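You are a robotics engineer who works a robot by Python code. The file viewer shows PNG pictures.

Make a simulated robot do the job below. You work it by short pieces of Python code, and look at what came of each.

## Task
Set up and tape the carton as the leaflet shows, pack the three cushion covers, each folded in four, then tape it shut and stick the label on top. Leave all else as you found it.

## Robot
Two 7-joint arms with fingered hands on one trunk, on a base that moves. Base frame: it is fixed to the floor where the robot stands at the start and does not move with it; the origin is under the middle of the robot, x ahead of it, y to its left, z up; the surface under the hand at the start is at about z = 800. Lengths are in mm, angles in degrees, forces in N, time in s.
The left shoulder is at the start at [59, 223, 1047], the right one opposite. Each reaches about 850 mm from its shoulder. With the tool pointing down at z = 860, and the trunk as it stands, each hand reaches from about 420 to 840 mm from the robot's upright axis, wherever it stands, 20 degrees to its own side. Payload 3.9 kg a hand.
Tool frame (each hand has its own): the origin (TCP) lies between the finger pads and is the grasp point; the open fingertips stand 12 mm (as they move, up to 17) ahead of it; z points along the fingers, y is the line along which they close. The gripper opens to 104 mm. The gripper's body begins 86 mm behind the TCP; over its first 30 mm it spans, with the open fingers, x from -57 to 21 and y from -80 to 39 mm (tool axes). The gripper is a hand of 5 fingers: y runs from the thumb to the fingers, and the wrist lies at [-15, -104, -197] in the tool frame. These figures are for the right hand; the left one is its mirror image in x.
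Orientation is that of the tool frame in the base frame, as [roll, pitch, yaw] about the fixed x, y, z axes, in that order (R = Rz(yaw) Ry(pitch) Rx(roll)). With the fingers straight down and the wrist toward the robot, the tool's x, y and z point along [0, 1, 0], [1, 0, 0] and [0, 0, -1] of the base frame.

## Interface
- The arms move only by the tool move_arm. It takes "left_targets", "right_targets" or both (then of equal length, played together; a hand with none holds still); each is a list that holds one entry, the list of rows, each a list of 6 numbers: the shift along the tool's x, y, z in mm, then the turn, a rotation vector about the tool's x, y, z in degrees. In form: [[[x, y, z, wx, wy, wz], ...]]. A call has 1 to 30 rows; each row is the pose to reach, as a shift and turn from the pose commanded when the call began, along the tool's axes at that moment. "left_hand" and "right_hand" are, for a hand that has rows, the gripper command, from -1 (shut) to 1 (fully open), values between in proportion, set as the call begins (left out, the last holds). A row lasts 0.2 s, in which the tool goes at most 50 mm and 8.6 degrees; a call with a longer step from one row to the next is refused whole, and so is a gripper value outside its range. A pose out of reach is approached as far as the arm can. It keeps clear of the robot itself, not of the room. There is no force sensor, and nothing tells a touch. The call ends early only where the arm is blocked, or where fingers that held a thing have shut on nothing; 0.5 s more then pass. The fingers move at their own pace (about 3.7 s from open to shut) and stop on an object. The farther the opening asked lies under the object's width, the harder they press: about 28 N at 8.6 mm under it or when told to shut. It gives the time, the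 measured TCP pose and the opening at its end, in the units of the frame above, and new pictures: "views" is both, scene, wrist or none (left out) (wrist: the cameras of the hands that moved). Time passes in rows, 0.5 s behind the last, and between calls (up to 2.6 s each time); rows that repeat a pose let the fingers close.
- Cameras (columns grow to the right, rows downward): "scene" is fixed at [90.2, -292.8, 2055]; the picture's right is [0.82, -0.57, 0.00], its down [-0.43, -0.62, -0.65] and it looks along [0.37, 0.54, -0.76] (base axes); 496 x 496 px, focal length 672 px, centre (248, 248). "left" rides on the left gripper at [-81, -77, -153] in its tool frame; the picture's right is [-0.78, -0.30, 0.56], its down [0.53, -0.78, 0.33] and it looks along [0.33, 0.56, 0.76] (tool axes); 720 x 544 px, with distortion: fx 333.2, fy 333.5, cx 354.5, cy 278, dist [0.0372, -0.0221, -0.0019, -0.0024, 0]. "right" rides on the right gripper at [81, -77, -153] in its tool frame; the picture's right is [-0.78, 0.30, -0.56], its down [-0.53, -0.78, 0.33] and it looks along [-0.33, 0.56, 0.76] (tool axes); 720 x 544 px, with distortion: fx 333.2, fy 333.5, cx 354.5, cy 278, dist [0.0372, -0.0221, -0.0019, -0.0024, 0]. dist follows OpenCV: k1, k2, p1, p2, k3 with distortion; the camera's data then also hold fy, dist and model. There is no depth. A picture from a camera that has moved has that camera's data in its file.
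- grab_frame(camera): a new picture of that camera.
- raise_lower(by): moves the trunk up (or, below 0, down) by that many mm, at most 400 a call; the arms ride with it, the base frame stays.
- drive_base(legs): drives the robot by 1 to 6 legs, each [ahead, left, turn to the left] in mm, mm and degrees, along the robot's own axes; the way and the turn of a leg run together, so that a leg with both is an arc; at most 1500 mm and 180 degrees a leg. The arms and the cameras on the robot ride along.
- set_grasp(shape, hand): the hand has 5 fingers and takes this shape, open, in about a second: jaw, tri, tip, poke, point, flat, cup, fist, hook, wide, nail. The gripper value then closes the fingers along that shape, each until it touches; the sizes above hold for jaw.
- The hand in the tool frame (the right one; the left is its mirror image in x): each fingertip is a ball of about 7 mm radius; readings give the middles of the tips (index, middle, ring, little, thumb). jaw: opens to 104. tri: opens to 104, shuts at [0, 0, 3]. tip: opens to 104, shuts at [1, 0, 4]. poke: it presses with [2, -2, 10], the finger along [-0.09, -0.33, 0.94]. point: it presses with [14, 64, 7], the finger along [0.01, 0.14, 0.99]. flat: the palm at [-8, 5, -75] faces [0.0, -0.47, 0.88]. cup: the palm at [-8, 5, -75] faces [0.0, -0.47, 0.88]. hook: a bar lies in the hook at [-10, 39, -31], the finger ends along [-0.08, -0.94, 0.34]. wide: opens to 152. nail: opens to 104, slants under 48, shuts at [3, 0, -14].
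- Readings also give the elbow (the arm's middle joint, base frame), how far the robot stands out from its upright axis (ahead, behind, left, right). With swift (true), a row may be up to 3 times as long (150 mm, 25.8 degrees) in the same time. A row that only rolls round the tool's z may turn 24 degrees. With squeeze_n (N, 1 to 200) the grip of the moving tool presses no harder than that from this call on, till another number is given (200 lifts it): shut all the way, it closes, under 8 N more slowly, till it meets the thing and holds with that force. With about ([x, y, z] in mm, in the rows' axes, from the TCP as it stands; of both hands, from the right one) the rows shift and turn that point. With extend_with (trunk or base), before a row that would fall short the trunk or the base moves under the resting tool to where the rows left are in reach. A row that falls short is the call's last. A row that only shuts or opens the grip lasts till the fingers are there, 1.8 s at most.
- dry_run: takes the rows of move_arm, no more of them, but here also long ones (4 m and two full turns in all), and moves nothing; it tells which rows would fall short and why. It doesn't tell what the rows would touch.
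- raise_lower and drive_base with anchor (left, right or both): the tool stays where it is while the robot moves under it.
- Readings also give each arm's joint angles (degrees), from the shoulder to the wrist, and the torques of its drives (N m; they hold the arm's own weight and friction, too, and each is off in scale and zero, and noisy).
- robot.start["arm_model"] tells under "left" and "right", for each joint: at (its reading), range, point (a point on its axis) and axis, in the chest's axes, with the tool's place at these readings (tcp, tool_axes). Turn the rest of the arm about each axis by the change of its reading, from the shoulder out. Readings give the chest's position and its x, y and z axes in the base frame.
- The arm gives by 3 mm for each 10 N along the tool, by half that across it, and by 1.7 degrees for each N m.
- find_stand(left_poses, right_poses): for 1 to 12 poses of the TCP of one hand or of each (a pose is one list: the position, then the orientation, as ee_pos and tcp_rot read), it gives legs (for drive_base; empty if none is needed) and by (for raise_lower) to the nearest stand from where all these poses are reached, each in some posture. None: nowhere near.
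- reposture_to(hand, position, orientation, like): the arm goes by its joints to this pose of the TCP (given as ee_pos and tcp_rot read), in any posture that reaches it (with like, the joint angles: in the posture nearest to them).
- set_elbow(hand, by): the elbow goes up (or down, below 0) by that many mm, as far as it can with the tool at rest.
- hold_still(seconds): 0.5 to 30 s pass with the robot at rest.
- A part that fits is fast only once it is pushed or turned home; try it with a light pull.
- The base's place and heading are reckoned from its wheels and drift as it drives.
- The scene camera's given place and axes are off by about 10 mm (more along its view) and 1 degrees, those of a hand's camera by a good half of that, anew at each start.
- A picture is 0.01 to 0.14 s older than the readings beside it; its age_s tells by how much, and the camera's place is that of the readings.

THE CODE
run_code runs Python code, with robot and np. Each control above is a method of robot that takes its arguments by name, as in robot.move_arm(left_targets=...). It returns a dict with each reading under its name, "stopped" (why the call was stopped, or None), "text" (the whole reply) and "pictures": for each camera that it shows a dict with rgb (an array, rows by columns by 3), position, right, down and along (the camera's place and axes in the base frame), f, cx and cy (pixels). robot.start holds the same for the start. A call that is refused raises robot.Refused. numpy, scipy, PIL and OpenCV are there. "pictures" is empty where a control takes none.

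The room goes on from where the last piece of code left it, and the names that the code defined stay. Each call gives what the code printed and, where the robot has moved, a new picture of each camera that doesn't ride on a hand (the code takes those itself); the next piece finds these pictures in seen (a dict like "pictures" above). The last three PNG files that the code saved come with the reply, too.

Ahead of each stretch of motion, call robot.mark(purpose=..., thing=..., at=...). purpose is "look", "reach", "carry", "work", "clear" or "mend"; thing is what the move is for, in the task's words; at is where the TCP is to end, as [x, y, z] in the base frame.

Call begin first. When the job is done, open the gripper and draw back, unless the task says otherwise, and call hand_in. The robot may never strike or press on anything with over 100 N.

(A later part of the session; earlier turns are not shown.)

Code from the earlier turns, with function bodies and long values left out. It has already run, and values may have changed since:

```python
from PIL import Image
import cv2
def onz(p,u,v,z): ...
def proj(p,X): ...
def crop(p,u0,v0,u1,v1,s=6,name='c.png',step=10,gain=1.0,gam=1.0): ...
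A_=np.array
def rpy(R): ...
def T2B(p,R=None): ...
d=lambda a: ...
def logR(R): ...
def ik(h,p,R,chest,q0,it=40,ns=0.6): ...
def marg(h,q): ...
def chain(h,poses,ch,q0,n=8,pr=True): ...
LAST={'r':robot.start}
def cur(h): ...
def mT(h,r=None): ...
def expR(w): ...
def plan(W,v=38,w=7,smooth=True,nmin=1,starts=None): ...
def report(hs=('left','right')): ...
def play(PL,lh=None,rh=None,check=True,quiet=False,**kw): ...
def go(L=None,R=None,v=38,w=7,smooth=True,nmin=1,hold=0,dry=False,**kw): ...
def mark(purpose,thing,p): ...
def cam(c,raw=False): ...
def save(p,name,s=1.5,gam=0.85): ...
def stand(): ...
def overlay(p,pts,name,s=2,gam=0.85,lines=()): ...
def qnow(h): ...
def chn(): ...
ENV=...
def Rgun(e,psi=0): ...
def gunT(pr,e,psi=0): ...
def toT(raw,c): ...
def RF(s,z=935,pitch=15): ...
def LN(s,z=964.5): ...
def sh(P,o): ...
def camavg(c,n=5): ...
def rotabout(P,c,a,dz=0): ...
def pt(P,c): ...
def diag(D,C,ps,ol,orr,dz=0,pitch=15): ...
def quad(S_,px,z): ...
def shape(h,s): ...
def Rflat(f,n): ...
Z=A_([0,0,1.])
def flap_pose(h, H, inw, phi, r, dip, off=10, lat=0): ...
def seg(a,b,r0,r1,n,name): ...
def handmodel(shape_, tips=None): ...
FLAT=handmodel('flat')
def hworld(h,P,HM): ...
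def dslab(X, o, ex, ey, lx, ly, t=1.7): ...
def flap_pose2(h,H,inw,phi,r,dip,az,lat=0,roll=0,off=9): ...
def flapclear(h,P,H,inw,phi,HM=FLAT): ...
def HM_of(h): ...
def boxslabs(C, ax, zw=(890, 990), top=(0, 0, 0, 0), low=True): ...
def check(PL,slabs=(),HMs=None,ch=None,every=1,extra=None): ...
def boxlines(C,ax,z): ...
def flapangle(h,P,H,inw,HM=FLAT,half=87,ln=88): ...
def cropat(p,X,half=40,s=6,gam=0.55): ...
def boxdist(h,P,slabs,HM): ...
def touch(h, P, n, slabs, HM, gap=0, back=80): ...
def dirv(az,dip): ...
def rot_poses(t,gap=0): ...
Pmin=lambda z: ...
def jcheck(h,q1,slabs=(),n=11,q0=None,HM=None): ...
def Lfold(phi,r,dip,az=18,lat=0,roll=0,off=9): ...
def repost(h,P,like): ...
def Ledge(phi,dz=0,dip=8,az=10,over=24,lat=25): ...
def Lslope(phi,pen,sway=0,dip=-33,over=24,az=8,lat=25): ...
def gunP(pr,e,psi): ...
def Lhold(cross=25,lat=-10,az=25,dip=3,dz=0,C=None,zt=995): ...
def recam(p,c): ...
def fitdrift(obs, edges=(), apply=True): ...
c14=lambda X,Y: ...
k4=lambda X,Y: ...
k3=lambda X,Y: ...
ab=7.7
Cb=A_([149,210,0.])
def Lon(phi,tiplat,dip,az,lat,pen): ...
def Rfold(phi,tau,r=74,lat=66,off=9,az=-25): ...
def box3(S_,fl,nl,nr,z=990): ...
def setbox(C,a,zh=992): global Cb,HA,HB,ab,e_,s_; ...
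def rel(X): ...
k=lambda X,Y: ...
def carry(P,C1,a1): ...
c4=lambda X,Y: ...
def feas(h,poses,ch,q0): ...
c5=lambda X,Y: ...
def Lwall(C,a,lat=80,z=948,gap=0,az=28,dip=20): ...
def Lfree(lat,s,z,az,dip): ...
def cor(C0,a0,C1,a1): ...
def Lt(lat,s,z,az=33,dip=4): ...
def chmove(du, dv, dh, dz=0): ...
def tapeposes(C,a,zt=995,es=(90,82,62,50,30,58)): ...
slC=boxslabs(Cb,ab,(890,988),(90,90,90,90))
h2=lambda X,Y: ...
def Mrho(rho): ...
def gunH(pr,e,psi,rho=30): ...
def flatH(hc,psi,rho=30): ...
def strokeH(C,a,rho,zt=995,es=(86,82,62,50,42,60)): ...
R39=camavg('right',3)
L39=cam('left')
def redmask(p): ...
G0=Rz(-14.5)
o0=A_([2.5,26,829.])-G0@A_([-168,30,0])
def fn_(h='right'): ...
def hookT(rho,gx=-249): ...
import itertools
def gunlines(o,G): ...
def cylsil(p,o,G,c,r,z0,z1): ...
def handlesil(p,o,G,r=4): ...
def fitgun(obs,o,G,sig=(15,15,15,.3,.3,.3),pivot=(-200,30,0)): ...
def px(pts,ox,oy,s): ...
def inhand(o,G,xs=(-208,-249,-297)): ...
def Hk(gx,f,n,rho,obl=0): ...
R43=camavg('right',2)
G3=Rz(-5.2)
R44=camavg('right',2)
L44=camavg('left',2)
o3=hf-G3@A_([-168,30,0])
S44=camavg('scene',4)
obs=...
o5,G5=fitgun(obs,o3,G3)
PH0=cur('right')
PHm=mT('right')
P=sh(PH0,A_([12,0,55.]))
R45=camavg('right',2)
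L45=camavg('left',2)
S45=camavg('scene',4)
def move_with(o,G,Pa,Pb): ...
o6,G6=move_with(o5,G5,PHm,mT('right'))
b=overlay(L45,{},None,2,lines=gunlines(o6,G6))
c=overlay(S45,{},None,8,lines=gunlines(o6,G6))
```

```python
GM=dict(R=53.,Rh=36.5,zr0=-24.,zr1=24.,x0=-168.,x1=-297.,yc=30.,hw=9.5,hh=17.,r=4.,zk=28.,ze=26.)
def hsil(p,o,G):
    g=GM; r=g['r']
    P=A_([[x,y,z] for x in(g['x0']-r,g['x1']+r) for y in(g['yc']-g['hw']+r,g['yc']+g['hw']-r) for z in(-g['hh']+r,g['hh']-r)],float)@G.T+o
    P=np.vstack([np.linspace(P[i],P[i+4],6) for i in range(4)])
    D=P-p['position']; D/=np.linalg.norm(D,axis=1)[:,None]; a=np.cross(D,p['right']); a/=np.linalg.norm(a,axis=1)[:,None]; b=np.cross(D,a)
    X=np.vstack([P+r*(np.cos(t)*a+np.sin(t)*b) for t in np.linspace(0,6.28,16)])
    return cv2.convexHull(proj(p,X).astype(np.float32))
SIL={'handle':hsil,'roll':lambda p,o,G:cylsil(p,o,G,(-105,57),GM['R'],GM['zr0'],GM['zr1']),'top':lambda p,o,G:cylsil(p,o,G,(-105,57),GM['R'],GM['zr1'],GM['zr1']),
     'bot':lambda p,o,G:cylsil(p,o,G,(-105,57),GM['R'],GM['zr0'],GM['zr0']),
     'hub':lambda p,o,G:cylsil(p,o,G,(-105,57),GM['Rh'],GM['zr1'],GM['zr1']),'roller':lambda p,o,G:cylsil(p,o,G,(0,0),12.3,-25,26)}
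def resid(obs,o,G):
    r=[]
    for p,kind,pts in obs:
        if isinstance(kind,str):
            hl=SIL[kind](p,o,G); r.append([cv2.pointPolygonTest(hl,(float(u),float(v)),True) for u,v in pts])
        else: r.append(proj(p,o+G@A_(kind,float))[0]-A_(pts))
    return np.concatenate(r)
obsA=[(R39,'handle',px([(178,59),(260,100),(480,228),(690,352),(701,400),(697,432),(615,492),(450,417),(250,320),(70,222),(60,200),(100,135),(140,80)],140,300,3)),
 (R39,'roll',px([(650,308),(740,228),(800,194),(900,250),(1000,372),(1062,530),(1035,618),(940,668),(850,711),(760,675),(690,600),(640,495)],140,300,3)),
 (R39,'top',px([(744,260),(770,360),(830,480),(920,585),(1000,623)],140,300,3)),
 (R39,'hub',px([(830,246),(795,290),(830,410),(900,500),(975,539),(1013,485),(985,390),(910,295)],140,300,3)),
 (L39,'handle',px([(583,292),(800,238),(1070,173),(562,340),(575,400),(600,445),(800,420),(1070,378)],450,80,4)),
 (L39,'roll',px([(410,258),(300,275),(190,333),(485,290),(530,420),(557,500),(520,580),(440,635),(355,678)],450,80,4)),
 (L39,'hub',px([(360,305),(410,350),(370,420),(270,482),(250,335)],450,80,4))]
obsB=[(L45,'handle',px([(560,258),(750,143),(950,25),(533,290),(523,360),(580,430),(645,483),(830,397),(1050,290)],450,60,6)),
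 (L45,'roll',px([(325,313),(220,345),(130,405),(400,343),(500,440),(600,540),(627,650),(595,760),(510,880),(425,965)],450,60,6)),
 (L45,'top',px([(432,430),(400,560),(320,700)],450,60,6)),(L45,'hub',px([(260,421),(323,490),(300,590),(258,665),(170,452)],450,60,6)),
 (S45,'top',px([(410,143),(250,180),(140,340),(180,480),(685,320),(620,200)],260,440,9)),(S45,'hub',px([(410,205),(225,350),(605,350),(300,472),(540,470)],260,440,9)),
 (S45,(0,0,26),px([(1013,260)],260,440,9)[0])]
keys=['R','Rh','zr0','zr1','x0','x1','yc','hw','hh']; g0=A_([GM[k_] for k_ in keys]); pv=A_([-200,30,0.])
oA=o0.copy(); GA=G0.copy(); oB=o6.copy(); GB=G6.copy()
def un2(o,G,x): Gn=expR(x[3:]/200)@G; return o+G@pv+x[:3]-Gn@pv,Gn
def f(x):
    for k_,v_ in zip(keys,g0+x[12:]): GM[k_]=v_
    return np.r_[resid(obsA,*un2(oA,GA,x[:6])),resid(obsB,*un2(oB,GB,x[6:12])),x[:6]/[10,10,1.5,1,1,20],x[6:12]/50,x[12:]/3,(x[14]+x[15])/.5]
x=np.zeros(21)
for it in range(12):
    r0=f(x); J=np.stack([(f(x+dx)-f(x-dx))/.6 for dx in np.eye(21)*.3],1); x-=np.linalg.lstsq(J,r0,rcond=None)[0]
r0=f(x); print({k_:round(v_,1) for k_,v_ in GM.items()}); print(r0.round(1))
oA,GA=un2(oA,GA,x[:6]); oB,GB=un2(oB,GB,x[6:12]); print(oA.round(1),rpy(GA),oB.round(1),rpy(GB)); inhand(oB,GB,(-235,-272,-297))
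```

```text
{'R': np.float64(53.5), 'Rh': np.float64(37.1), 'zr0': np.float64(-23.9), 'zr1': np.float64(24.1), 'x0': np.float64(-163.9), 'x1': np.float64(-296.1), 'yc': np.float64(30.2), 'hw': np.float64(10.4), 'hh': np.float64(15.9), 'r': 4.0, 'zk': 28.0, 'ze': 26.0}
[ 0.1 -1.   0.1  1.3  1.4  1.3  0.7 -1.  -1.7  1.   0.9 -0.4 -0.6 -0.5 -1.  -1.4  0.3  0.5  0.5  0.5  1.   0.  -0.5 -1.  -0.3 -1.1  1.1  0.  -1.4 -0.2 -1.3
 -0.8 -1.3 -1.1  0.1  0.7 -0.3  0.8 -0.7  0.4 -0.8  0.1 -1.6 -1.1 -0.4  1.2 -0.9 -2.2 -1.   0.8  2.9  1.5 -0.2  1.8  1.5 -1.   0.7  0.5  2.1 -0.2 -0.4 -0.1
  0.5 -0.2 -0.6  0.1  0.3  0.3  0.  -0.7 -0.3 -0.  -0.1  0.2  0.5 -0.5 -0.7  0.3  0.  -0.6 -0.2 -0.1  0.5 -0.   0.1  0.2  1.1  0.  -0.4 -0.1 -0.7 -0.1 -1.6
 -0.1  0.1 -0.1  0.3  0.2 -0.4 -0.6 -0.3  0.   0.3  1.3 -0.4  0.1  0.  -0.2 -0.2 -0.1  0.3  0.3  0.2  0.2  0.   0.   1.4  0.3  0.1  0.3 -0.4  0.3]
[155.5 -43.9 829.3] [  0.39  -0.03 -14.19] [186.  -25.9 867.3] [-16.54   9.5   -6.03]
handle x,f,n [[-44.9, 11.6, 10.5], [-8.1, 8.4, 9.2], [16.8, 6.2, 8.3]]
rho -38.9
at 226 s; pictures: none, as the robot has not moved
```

```python
def setgun(o,G):
    global oG,RG
    p,R=mT('right'); oG=R.T@(o-p); RG=R.T@G     # gun in the tool frame
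setgun(oB,GB)
def gunT(pr,G): R=G@RG.T; return (A_(pr,float)-R@oG,R)
def gunQ(pr,e,psi): return gunT(pr,Rgun(e,psi))
def gunof(P): return P[0]+P[1]@oG,P[1]@RG
def stroke(C,a,zt=995,es=(84,80,60,52,44,60)):
    e=d(a); C=A_([C[0],C[1],0.])
    pr=[C+132*e+(zt-50)*Z,C+132*e+zt*Z,C+120*e+(zt+12)*Z,C-120*e+(zt+12)*Z,C-132*e+(zt-50)*Z,C-132*e+(zt-50)*Z]
    return [gunQ(p,e_i,a) for p,e_i in zip(pr,es)]
print({k_:v for k_,v in LAST['r'].items() if 'stand' in k_ or 'out' in k_})
ch0=chn(); (su,sv),sh0=stand(); print(su,sv,sh0)
TP=[T2B(*P) for P in stroke(Cb,ab)]
for du,dv,dh,dz in itertools.product((0,40,80),(-160,-110,-60),(5,15,25),(0,60)):
    ch=chmove(du,dv,dh,dz)
    q1,e1=ik('right',*TP[0],ch,[80,20,-50,45,130,-50,15],100); q=q1; o=[]
    if e1>2: continue
    for P in TP[1:]:
        q,w,m=chain('right',[P],ch,q,n=4,pr=False); o.append((round(w),round(m)))
    ql,el=ik('left',*T2B(*cur('left')),ch,qnow('left'),60)
    if min(m for w,m in o)>8: print(du,dv,dh,dz,'P1',round(e1),q1.round(),o,q.round(),'L',round(el),round(marg('left',ql)))
```

```text
{"right joints allow a turn about the tool's z of": [140.0, -110.0], 'stands out': [600.0, 370.0, 540.0, 400.0]}
-415.6 78.2 6.8
0 -110 25 0 P1 0 [ 91.  12. -49.  15. 128. -62.   8.] [(0, 20), (0, 44), (0, 18), (0, 13), (0, 14)] [ 70.  30. -62. 125.  33. -43. 105.] L 0 38
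0 -110 25 60 P1 0 [ 85.  13. -47.  18. 129. -60.   3.] [(0, 23), (0, 45), (0, 17), (0, 15), (0, 16)] [ 56.  28. -60. 124.  27. -39.  97.] L 0 35
40 -160 25 0 P1 0 [ 87.  12. -52.  30. 126. -51.  17.] [(0, 31), (0, 41), (0, 24), (0, 20), (0, 21)] [ 72.  18. -66. 119.  25. -47. 110.] L 0 42
40 -160 25 60 P1 0 [ 81.  12. -50.  32. 127. -49.  11.] [(0, 33), (0, 42), (0, 23), (0, 21), (0, 22)] [ 58.  17. -64. 119.  19. -44. 101.] L 0 43
40 -110 15 0 P1 2 [ 94.  -3. -49.   7. 129. -62.   5.] [(0, 16), (0, 32), (0, 21), (0, 16), (0, 17)] [ 72.  16. -67. 122.  31. -43. 105.] L 0 53
40 -110 15 60 P1 1 [ 88.  -3. -48.   7. 130. -61.  -1.] [(0, 19), (0, 33), (0, 20), (0, 18), (0, 19)] [ 58.  16. -66. 121.  26. -41.  96.] L 0 53
40 -110 25 0 P1 0 [ 83.  23. -53.  47. 125. -49.  24.] [(0, 41), (0, 50), (0, 14), (0, 10), (0, 11)] [ 70.  26. -64. 129.  26. -49. 111.] L 0 46
40 -110 25 60 P1 0 [ 76.  23. -51.  48. 126. -47.  17.] [(0, 40), (0, 49), (0, 13), (0, 12), (0, 13)] [ 55.  25. -62. 129.  20. -46. 102.] L 0 44
40 -60 15 60 P1 0 [ 79.  12. -50.  37. 128. -55.  11.] [(0, 36), (0, 41), (0, 11), (0, 9), (0, 10)] [ 56.  24. -64. 130.  28. -41.  96.] L 0 57
80 -160 15 0 P1 0 [ 89.  -2. -53.  24. 127. -51.  14.] [(0, 22), (0, 28), (0, 26), (0, 23), (0, 24)] [ 73.   5. -71. 116.  23. -47. 111.] L 0 48
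80 -160 15 60 P1 0 [ 83.  -2. -52.  26. 127. -49.   9.] [(0, 22), (0, 29), (0, 24), (0, 24), (0, 25)] [ 59.   5. -70. 115.  18. -44. 101.] L 0 48
80 -160 25 0 P1 0 [ 83.  19. -57.  51. 122. -41.  29.] [(0, 43), (0, 46), (0, 21), (0, 18), (0, 19)] [ 72.  14. -68. 123.  19. -54. 115.] L 0 45
80 -160 25 60 P1 0 [ 76.  19. -55.  52. 123. -39.  23.] [(0, 43), (0, 47), (0, 20), (0, 19), (0, 20)] [ 57.  13. -67. 122.  12. -50. 106.] L 0 46
80 -110 15 0 P1 0 [ 84.  10. -55.  44. 125. -48.  23.] [(0, 33), (0, 37), (0, 18), (0, 14), (0, 14)] [ 72.  12. -69. 126.  24. -50. 111.] L 0 52
80 -110 15 60 P1 0 [ 78.  10. -54.  45. 126. -46.  17.] [(0, 34), (0, 38), (0, 16), (0, 15), (0, 16)] [ 57.  12. -69. 125.  18. -47. 102.] L 0 52
80 -110 25 60 P1 0 [ 73.  28. -54.  63. 123. -39.  26.] [(0, 43), (0, 48), (0, 10), (0, 9), (0, 10)] [ 55.  20. -66. 132.  13. -53. 107.] L 0 51
80 -60 5 0 P1 0 [ 86.  -0. -53.  33. 128. -56.  16.] [(0, 23), (0, 29), (0, 14), (0, 9), (0, 10)] [ 72.  12. -69. 128.  32. -44. 106.] L 0 41
80 -60 5 60 P1 0 [ 80.   0. -53.  34. 128. -55.  10.] [(0, 24), (0, 30), (0, 13), (0, 11), (0, 12)] [ 58.  13. -70. 128.  27. -42.  96.] L 0 46
at 226 s; pictures: none, as the robot has not moved
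```

```python
for n,pxy,z in (('mat corner',(513,652),5),('mat corner2',(433,1032),5),('mat edge',(290,505),5),('white tile',(367,790),60),('terrazzo',(355,735),60),('terrazzo2',(25,428),60),('leg R',(520,850),0),('leg L',(885,195),0),('bin c1',(790,685),250),('bin c2',(678,875),250),('base front',(645,260),150),('base right',(400,515),150),('base right2',(250,490),150),('base FR',(610,410),150)):
    print(n,onz(R43,*h2(*pxy),z).round())
save(R44,'r.png',1.5); save(R45,'r2.png',1.5)
```

```text
mat corner [-115. -313.    5.]
mat corner2 [  59. -935.    5.]
mat edge [-457. -252.    5.]
white tile [-203. -554.   60.]
terrazzo [-250. -486.   60.]
terrazzo2 [-715. -284.   60.]
leg R [  39. -600.   -0.]
leg L [ 45. 514.   0.]
bin c1 [ 176. -123.  250.]
bin c2 [ 173. -397.  250.]
base front [-199.  227.  150.]
base right [-310. -165.  150.]
base right2 [-456. -212.  150.]
base FR [-157.   59.  150.]
at 226 s; pictures: r.png, r2.png
```

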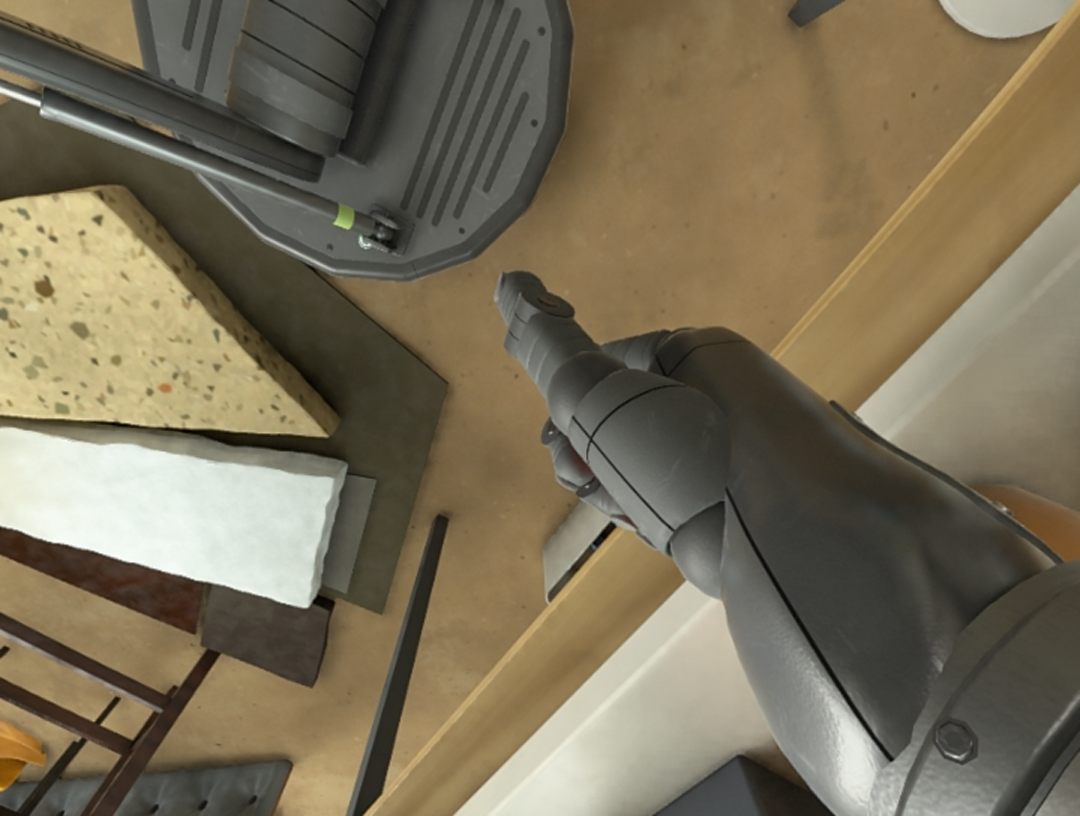

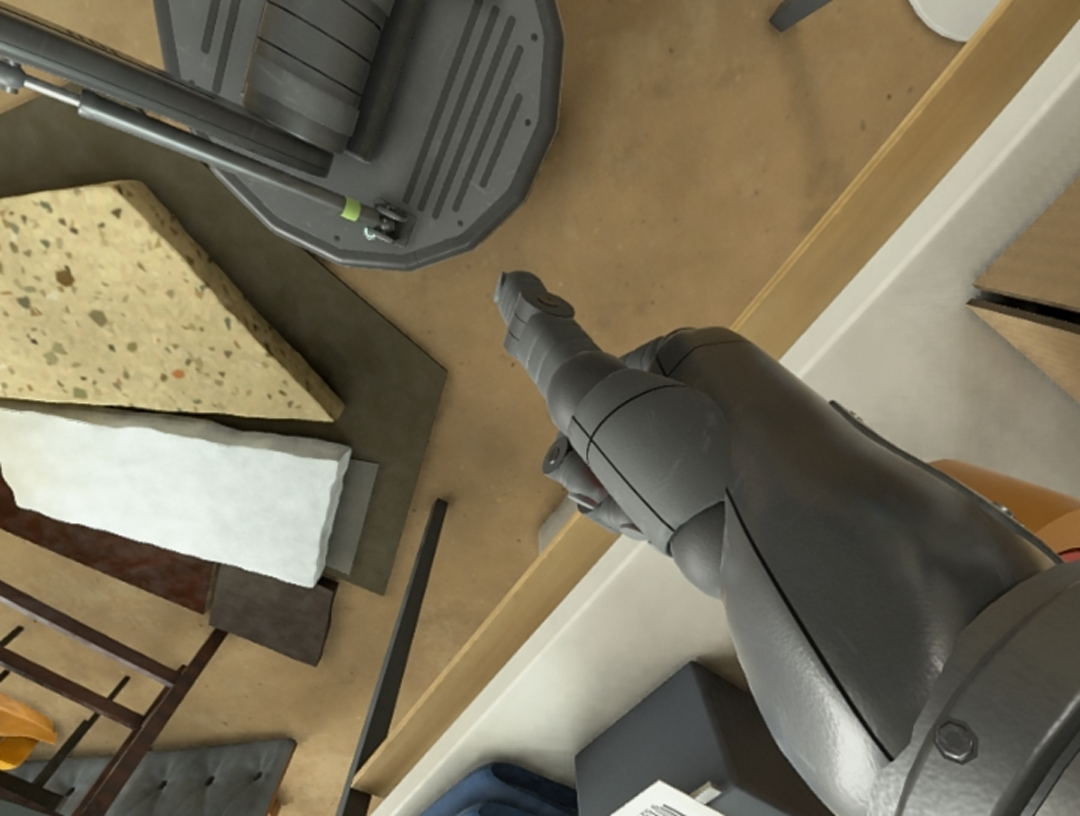

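```python
for du,dv,dh,dz in itertools.product((40,60,80),(-85,),(10,14,18,22),(0,60)):
    ch=chmove(du,dv,dh,dz)
    q1,e1=ik('right',*TP[0],ch,[80,20,-50,45,130,-50,15],100); q=q1; o=[]
    if e1>2: continue
    for P in TP[1:]:
        q,w,m=chain('right',[P],ch,q,n=4,pr=False); o.append((round(w),round(m)))
    ql,el=ik('left',*T2B(*cur('left')),ch,qnow('left'),60)
    if min(m for w,m in o)>8: print(du,dv,dh,dz,'P1',round(e1),q1.round(),o,q.round(),'L',round(el),round(marg('left',ql)))
for P in stroke(Cb,ab): print(P[0].round(),pt(P,[-15,-104,-197]).round(),pt(P,[81,-77,-153]).round())
```

```text
40 -85 14 0 P1 0 [ 89.   3. -50.  22. 128. -59.  11.] [(0, 24), (0, 34), (0, 17), (0, 12), (0, 13)] [ 71.  19. -66. 125.  33. -43. 105.] L 0 55
40 -85 14 60 P1 0 [ 83.   4. -49.  24. 129. -58.   6.] [(0, 27), (0, 35), (0, 16), (0, 14), (0, 15)] [ 58.  19. -65. 125.  28. -40.  96.] L 0 55
40 -85 18 0 P1 0 [ 85.  13. -52.  37. 127. -54.  18.] [(0, 37), (0, 42), (0, 15), (0, 9), (0, 11)] [ 71.  23. -65. 128.  30. -46. 107.] L 0 55
40 -85 18 60 P1 0 [ 79.  14. -51.  38. 128. -53.  12.] [(0, 37), (0, 42), (0, 13), (0, 11), (0, 12)] [ 57.  22. -64. 128.  25. -43.  98.] L 0 54
40 -85 22 60 P1 0 [ 76.  22. -51.  47. 127. -49.  16.] [(0, 39), (0, 49), (0, 10), (0, 9), (0, 10)] [ 55.  26. -62. 131.  22. -45. 101.] L 0 48
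60 -85 10 0 P1 0 [ 89.  -0. -52.  25. 128. -58.  12.] [(0, 24), (0, 30), (0, 18), (0, 13), (0, 14)] [ 72.  14. -68. 125.  31. -44. 106.] L 0 53
60 -85 10 60 P1 0 [ 82.   0. -51.  26. 129. -56.   7.] [(0, 25), (0, 31), (0, 17), (0, 15), (0, 16)] [ 58.  14. -68. 124.  26. -41.  96.] L 0 53
60 -85 14 0 P1 0 [ 85.   9. -53.  38. 127. -53.  19.] [(0, 33), (0, 37), (0, 15), (0, 10), (0, 12)] [ 71.  17. -67. 128.  29. -47. 108.] L 0 55
60 -85 14 60 P1 0 [ 79.   9. -52.  39. 127. -51.  13.] [(0, 33), (0, 38), (0, 14), (0, 12), (0, 13)] [ 57.  17. -67. 127.  23. -44.  99.] L 0 54
60 -85 18 60 P1 0 [ 76.  17. -52.  48. 126. -48.  17.] [(0, 40), (0, 45), (0, 11), (0, 10), (0, 11)] [ 56.  21. -65. 130.  21. -46. 101.] L 0 55
80 -85 10 0 P1 0 [ 85.   5. -54.  40. 126. -51.  20.] [(0, 29), (0, 33), (0, 16), (0, 11), (0, 12)] [ 72.  12. -69. 127.  28. -47. 109.] L 0 48
80 -85 10 60 P1 0 [ 79.   5. -53.  41. 127. -50.  14.] [(0, 29), (0, 34), (0, 15), (0, 13), (0, 14)] [ 58.  12. -70. 127.  22. -44.  99.] L 0 53
80 -85 14 0 P1 0 [ 83.  13. -55.  49. 125. -48.  24.] [(0, 36), (0, 40), (0, 13), (0, 9), (0, 10)] [ 71.  15. -68. 130.  26. -50. 111.] L 0 52
80 -85 14 60 P1 0 [ 77.  13. -54.  49. 126. -47.  18.] [(0, 36), (0, 41), (0, 12), (0, 11), (0, 12)] [ 57.  15. -68. 129.  20. -47. 101.] L 0 54
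80 -85 18 60 P1 0 [ 75.  20. -54.  57. 125. -44.  22.] [(0, 41), (0, 47), (0, 10), (0, 9), (0, 10)] [ 56.  18. -67. 132.  17. -49. 104.] L 0 55
[ 244.  278. 1218.] [ 287.   59. 1228.] [ 271.  119. 1317.]
[ 225.  278. 1264.] [ 267.   59. 1277.] [ 245.  119. 1365.]
[ 125.  277. 1238.] [ 160.   58. 1264.] [ 109.  118. 1340.]
[-146.  276. 1215.] [-114.   57. 1246.] [-176.  117. 1313.]
[-185.  276. 1125.] [-158.   57. 1160.] [-228.  116. 1218.]
[-127.  276. 1176.] [ -92.   57. 1202.] [-143.  117. 1278.]
at 226 s; pictures: none, as the robot has not moved
```

```python
th=np.linspace(0,2*np.pi,17)[:-1]
GP=A_([[-105+53.5*np.cos(t),57+53.5*np.sin(t),z] for t in th for z in(-27,27)]+[[12*np.cos(t),12*np.sin(t),z] for t in th[::2] for z in(-28,27)]+[[-11.6,25.4,z] for z in(-27,27)]+[[x,y,z] for x in(-180,-296) for y in(19,41) for z in(-16,16)]+[[-180,8,-28],[-180,60,-28]])
def guncheck(PLr,slabs=()):
    w={}
    for i,P in enumerate(PLr):
        o,G=gunof(P); X=o+GP@G.T
        D={k_:min(f(x) for x in X) for k_,f in ENV.items() if k_!='gun'}
        if len(slabs): D['box']=np.min([dslab(X,*s) for s in slabs])
        a=hworld('left',cur('left'),FLAT); D['left']=(np.linalg.norm(X[:,None]-a[None],axis=2)-FLAT[2][None]).min()
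        for k_,v_ in D.items():
            if k_ not in w or v_<w[k_][0]: w[k_]=(round(v_),i)
    print('gun',{k_:v_ for k_,v_ in w.items() if v_[0]<120})
ENV.pop('gun',None)
oc,Gc=gunof(cur('right')); Gi=Rgun(62,0.3); oi=A_([235,35,1015.])
def gi(t): return expR(logR(Gi@Gc.T)*t)@Gc
Rw=[gunT([188,-15,905],gi(.12)),gunT([200,10,965],gi(.5)),gunT(oi,Gi)]
PL=plan({'right':Rw},v=34,w=6); check(PL,slC); guncheck(PL['right'],slC)
go(R=Rw,v=34,w=6,dry=True);
```

```text
right n 20 ikerr 0 marg 20 q [ 76.  37. -45.  81. 130. -60.  14.] {'table': (80, 'fing', 0), 'box': (44, 'fing', 5)}
gun {'table': (41, 0), 'shelf': (103, 19), 'disp': (48, 0), 'box': (1, 6), 'left': (55, 6)}
20 rows: every row is in reach
right fingertips at the last pose, as now bent (base frame): [[434.0, 64.0, 1273.0], [443.0, 59.0, 1258.0], [451.0, 62.0, 1243.0], [462.0, 78.0, 1228.0], [441.0, 99.0, 1326.0]]
at 226 s; pictures: scene
```

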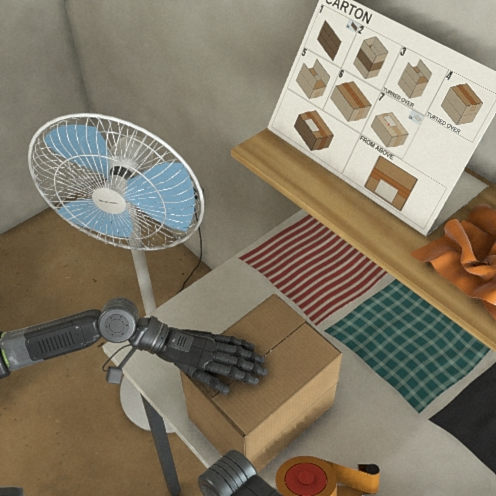

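```python
Rw=[gunT([188,-34,915],gi(.08)),gunT([200,-28,975],gi(.5)),gunT(oi,Gi)]
PL=plan({'right':Rw},v=34,w=6); check(PL,slC); guncheck(PL['right'],slC)
mark('carry','tape gun',Rw[-1][0])
play(PL); fn_(); report(['left'])
L46=camavg('left',3); S46=camavg('scene',5); R46=cam('right')
o,G=gunof(mT('right'))
overlay(L46,{},'o2.png',2,lines=gunlines(o,G)); c=overlay(S46,{},None,4,lines=gunlines(o,G)); Image.fromarray(c[260*4:,220*4:480*4]).save('o3.png'); save(R46,'r.png')
```

```text
right n 20 ikerr 0 marg 19 q [ 77.  38. -47.  81. 132. -59.  13.] {'table': (83, 'fing', 0), 'box': (74, 'fing', 5)}
gun {'table': (45, 0), 'shelf': (103, 19), 'disp': (41, 1), 'box': (40, 5), 'left': (95, 6)}
R p [  89.8   79.2 1251.2] dp [-1.4  0.4 -0.1] dr [ 0.2 -0.2 -0.3] w 10.0 q [ 79.  39. -51.  82. 135. -57.  11.] tq [16.4  1.5  9.1  1.9  0.7  1.5 -0.4]
x,f,n [[7.0, 5.0, 29.0], [-10.0, 2.0, 27.0], [-26.0, 3.0, 28.0], [-45.0, 21.0, 31.0], [52.0, 53.0, 9.0]] w 10.0
L p [ 81.2 272.8 937. ] dp [ 0.2 -1.   7.3] dr [-1.4 -0.8  0.5] w 0.0 q [ 47.  49. -48.  97. 101. -44. -43.] tq [ 9.9  5.   4.2  1.9 -0.2 -0.3 -0.1]
at 232 s; pictures: scene, o2.png, o3.png, r.png
```

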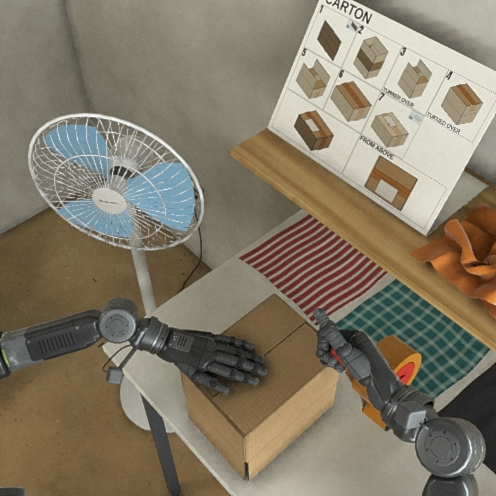

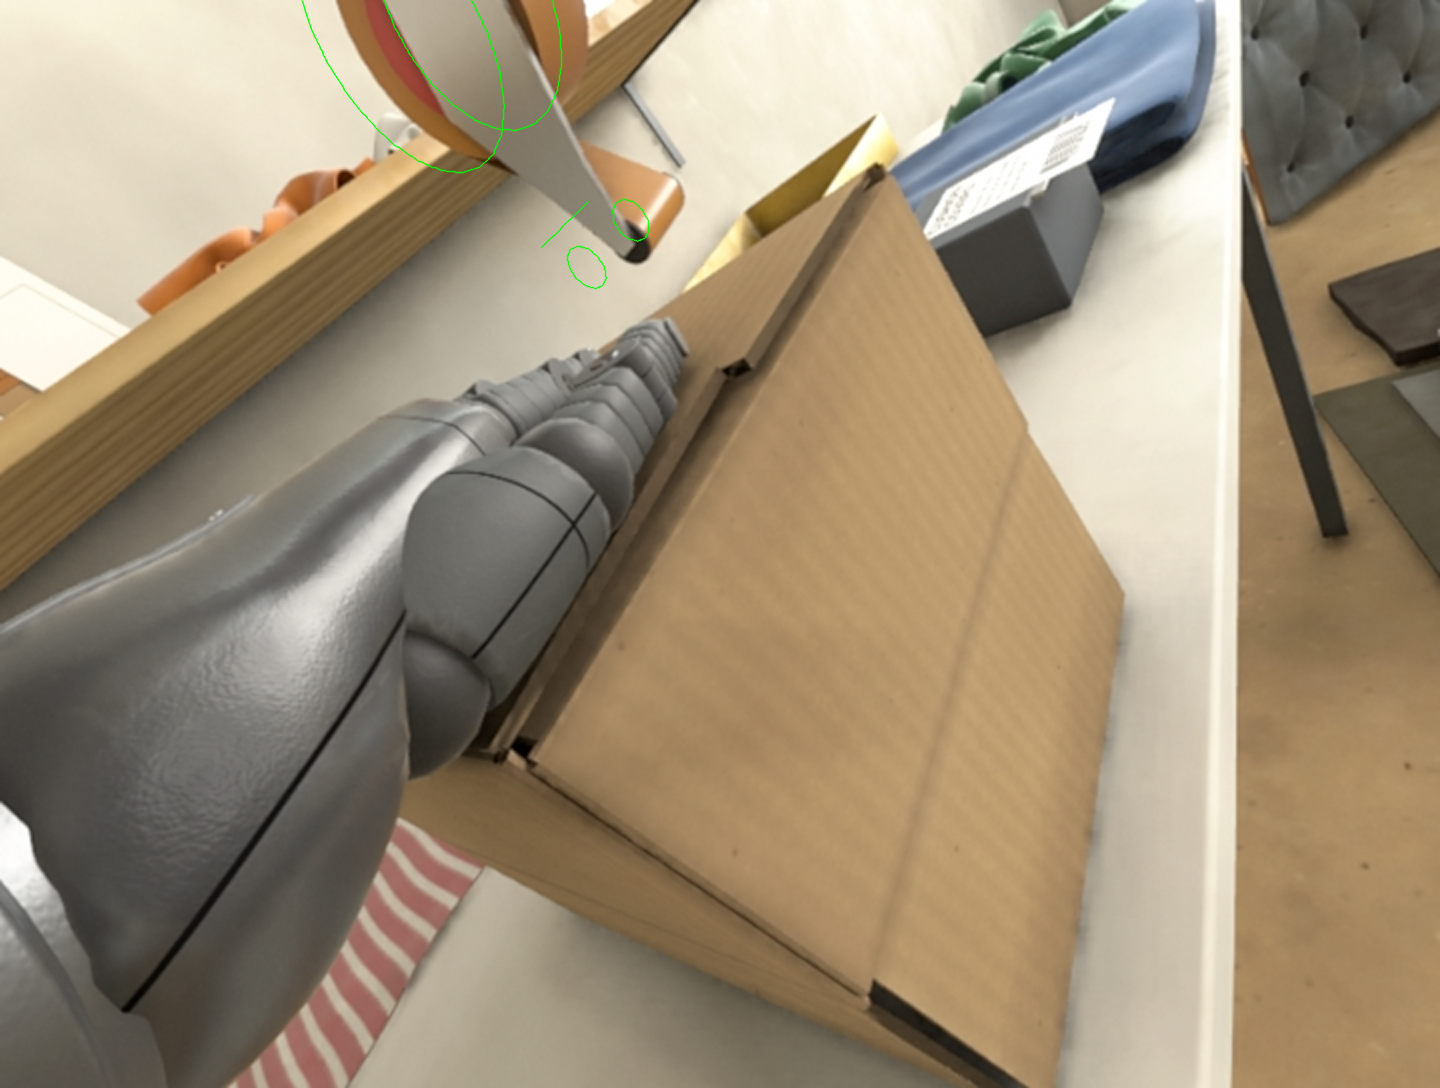

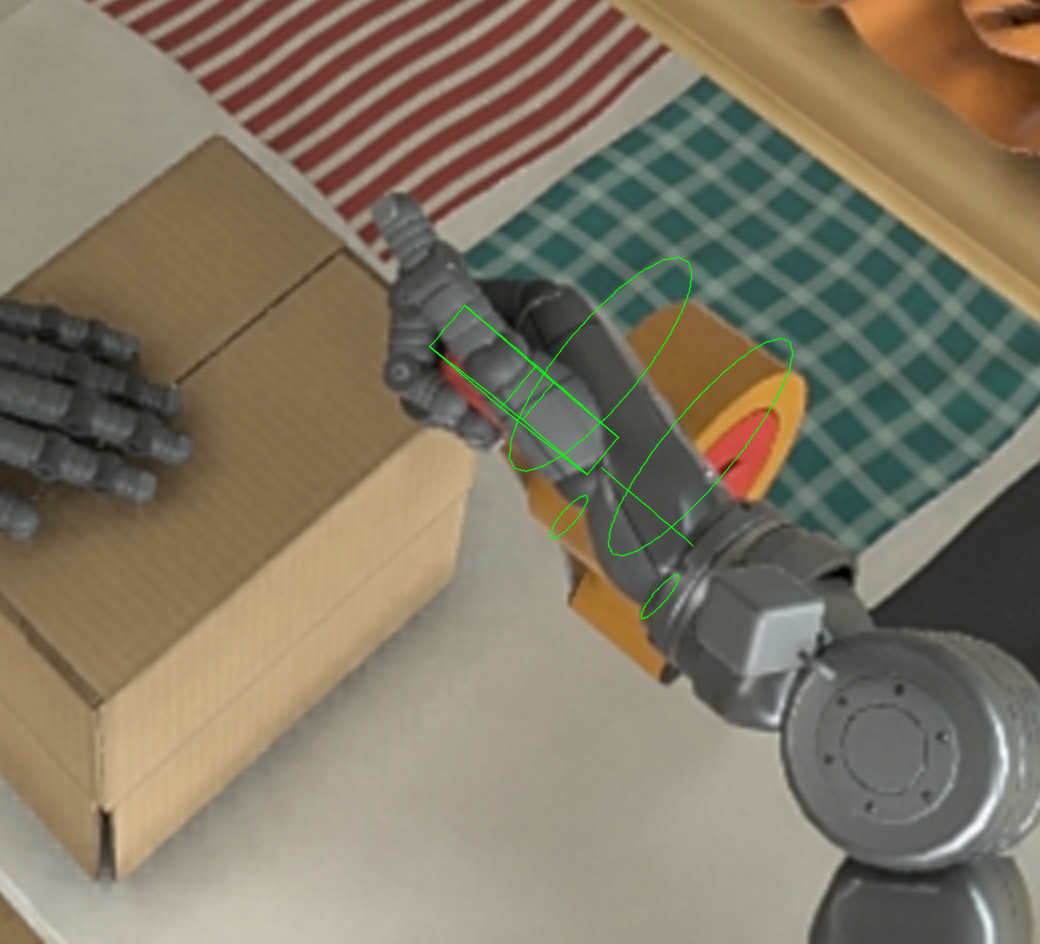

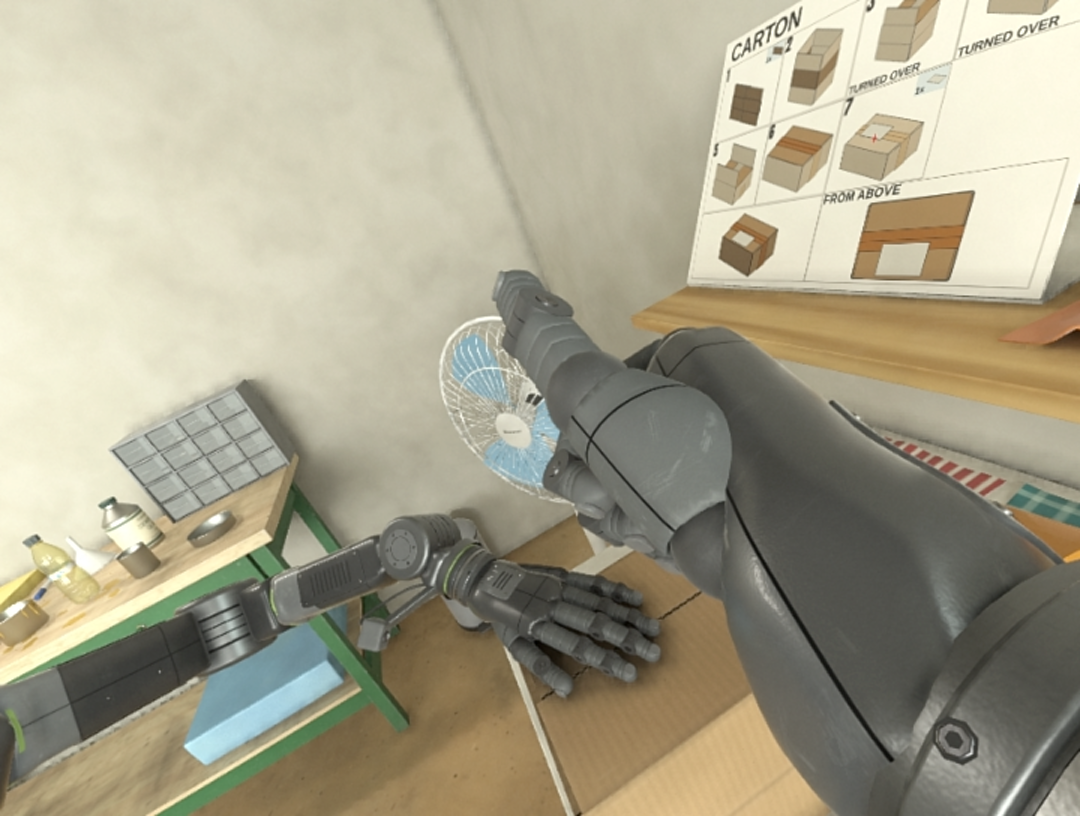

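```python
crop(L46,150,0,370,150,6,'o2.png',gam=0.8); crop(S46,320,320,440,440,9,'o3.png',gam=0.8)
```

```text
at 232 s; pictures: o2.png, o3.png
```

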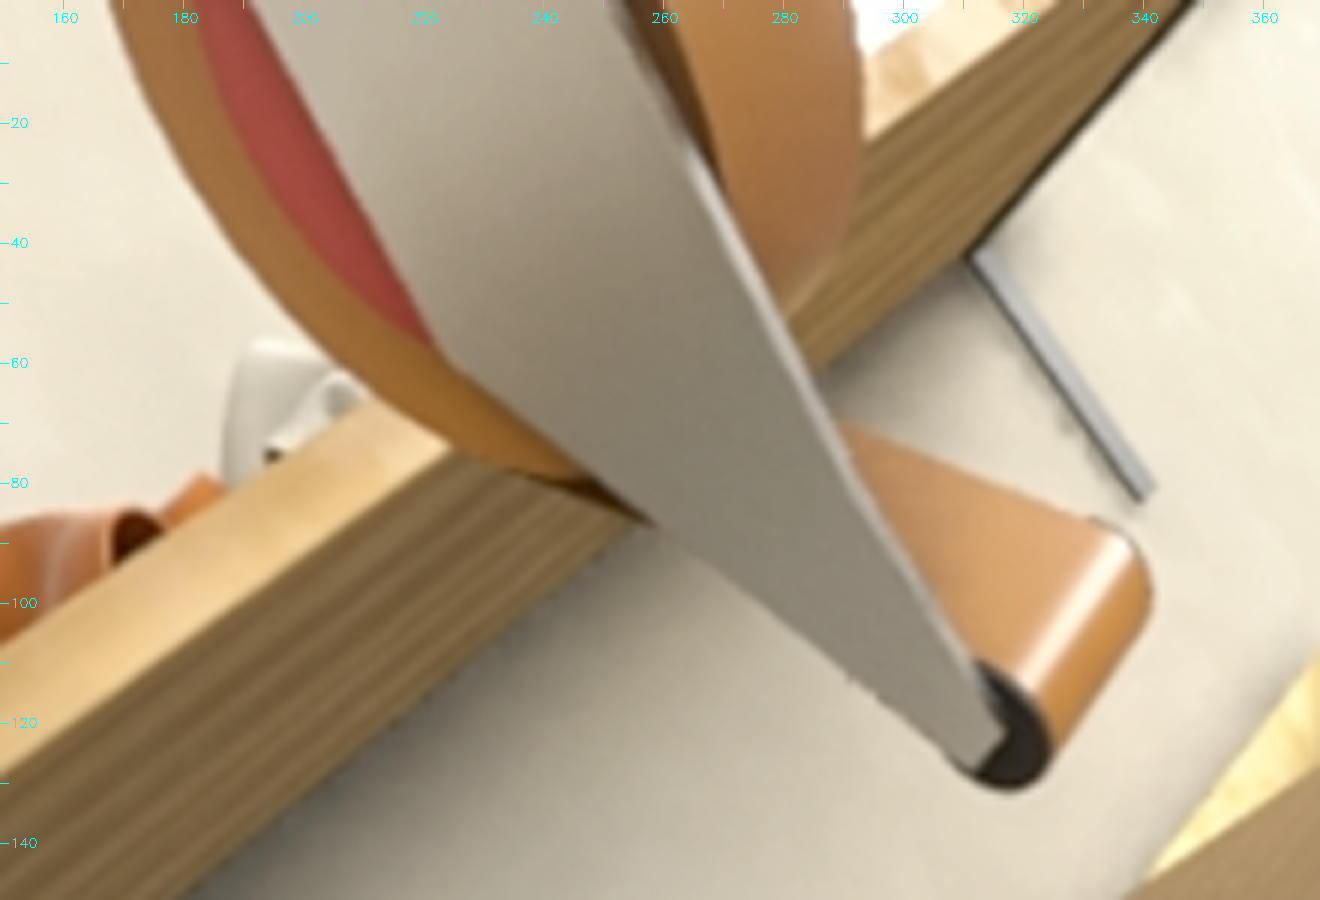

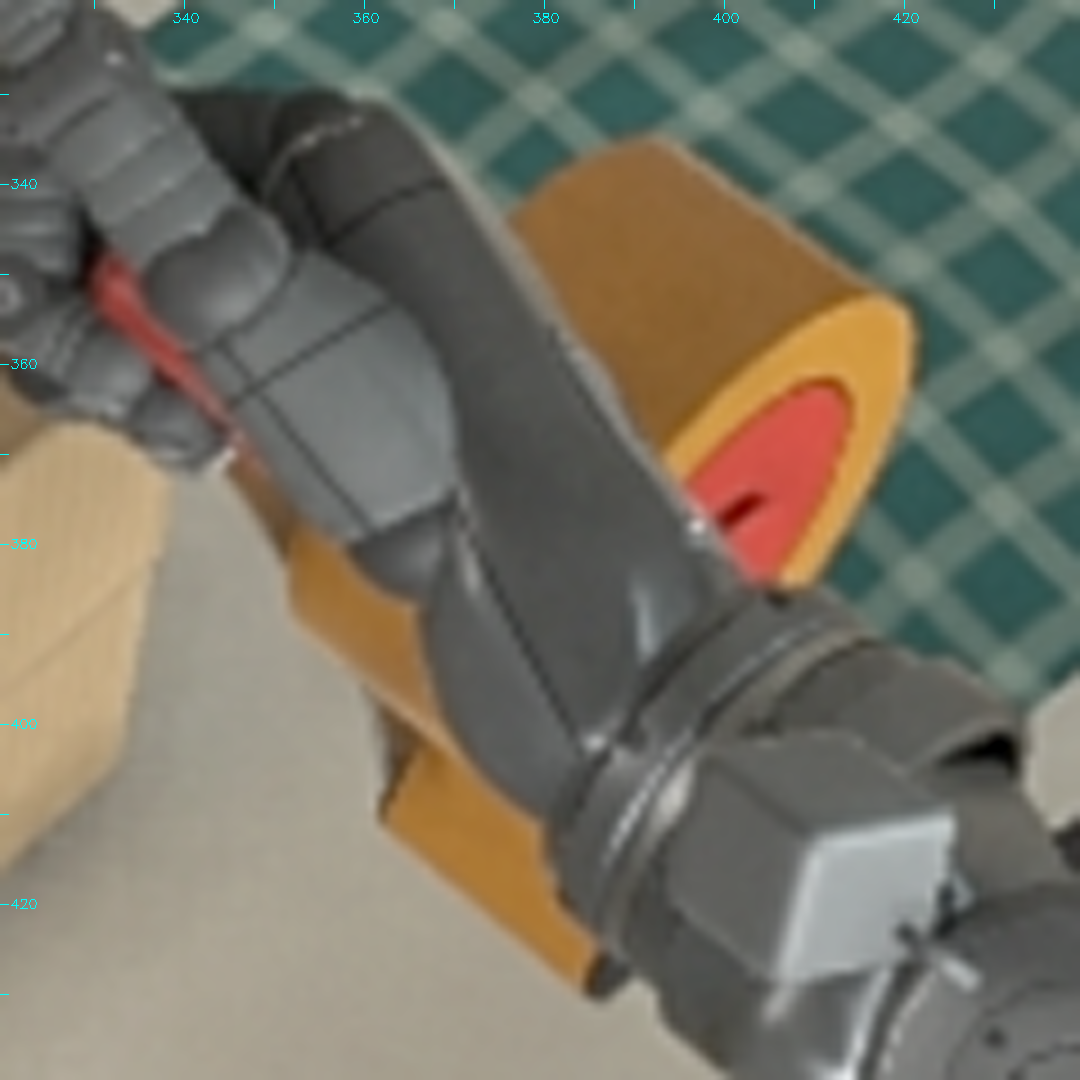

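```python
def fitg(obs,o,G,sig=(25,25,25,60,60,60),pr=True):
    def f(x): return np.r_[resid(obs,*un2(o,G,x)),x/A_(sig,float)]
    x=np.zeros(6)
    for it in range(15):
        r0=f(x); J=np.stack([(f(x+dx)-f(x-dx))/.8 for dx in np.eye(6)*.4],1); x-=np.linalg.lstsq(J,r0,rcond=None)[0]
    if pr: print('res',f(x)[:-6].round(1))
    o,G=un2(o,G,x); gx=G[:,0]; gz=G[:,2]
    psi=np.degrees(np.arctan2(gz[0],-gz[1])); print('roller',o.round(1),'e',np.degrees(np.arctan2(-gx[2],gx@d(psi))).round(1),'psi',psi.round(1),'lean',np.degrees(np.arcsin(gz[2])).round(1))
    return o,G
obs=[(L46,'roll',px([(113,10),(180,165),(300,325),(430,425),(520,470),(855,15),(865,120),(845,230),(795,310)],150,0,6)),
 (L46,'roller',px([(1010,792),(965,773),(1045,765),(1100,685),(1152,600),(1135,542),(1095,518)],150,0,6)),
 (S46,'roll',px([(520,210),(580,160),(650,138),(760,210),(880,290),(916,345),(880,450),(815,575),(292,600),(380,675),(290,560)],320,320,9)),
 (S46,'top',px([(680,440),(760,355),(850,298)],320,320,9)),(S46,'hub',px([(820,378),(852,415),(815,510),(740,430)],320,320,9)),
 (S46,'roller',px([(382,815),(480,902),(597,997)],320,320,9))]
o,G=gunof(mT('right')); o7,G7=fitg(obs,o,G); inhand(o7,G7,(-235,-272,-297))
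overlay(L46,{},'o2.png',2,lines=gunlines(o7,G7))
```

```text
res [-1.1 -1.  -0.4  0.7 -0.2  0.2  0.3  0.7  0.6 -0.5  0.2 -0.2  0.   0.  -0.1  0.7  0.8  0.4  1.   1.3  0.6 -0.2  0.1 -0.9 -0.2  0.4 -0.1  0.2 -0.2 -0.1  0.5
  0.1  0.   0.6 -0.  -0.4 -0.8]
roller [ 220.6   12.3 1011.3] e 65.2 psi 0.2 lean 3.5
handle x,f,n [[-45.4, 3.4, 6.9], [-8.5, 3.0, 4.5], [16.5, 2.7, 2.8]]
rho -37.1
at 232 s; pictures: o2.png
```

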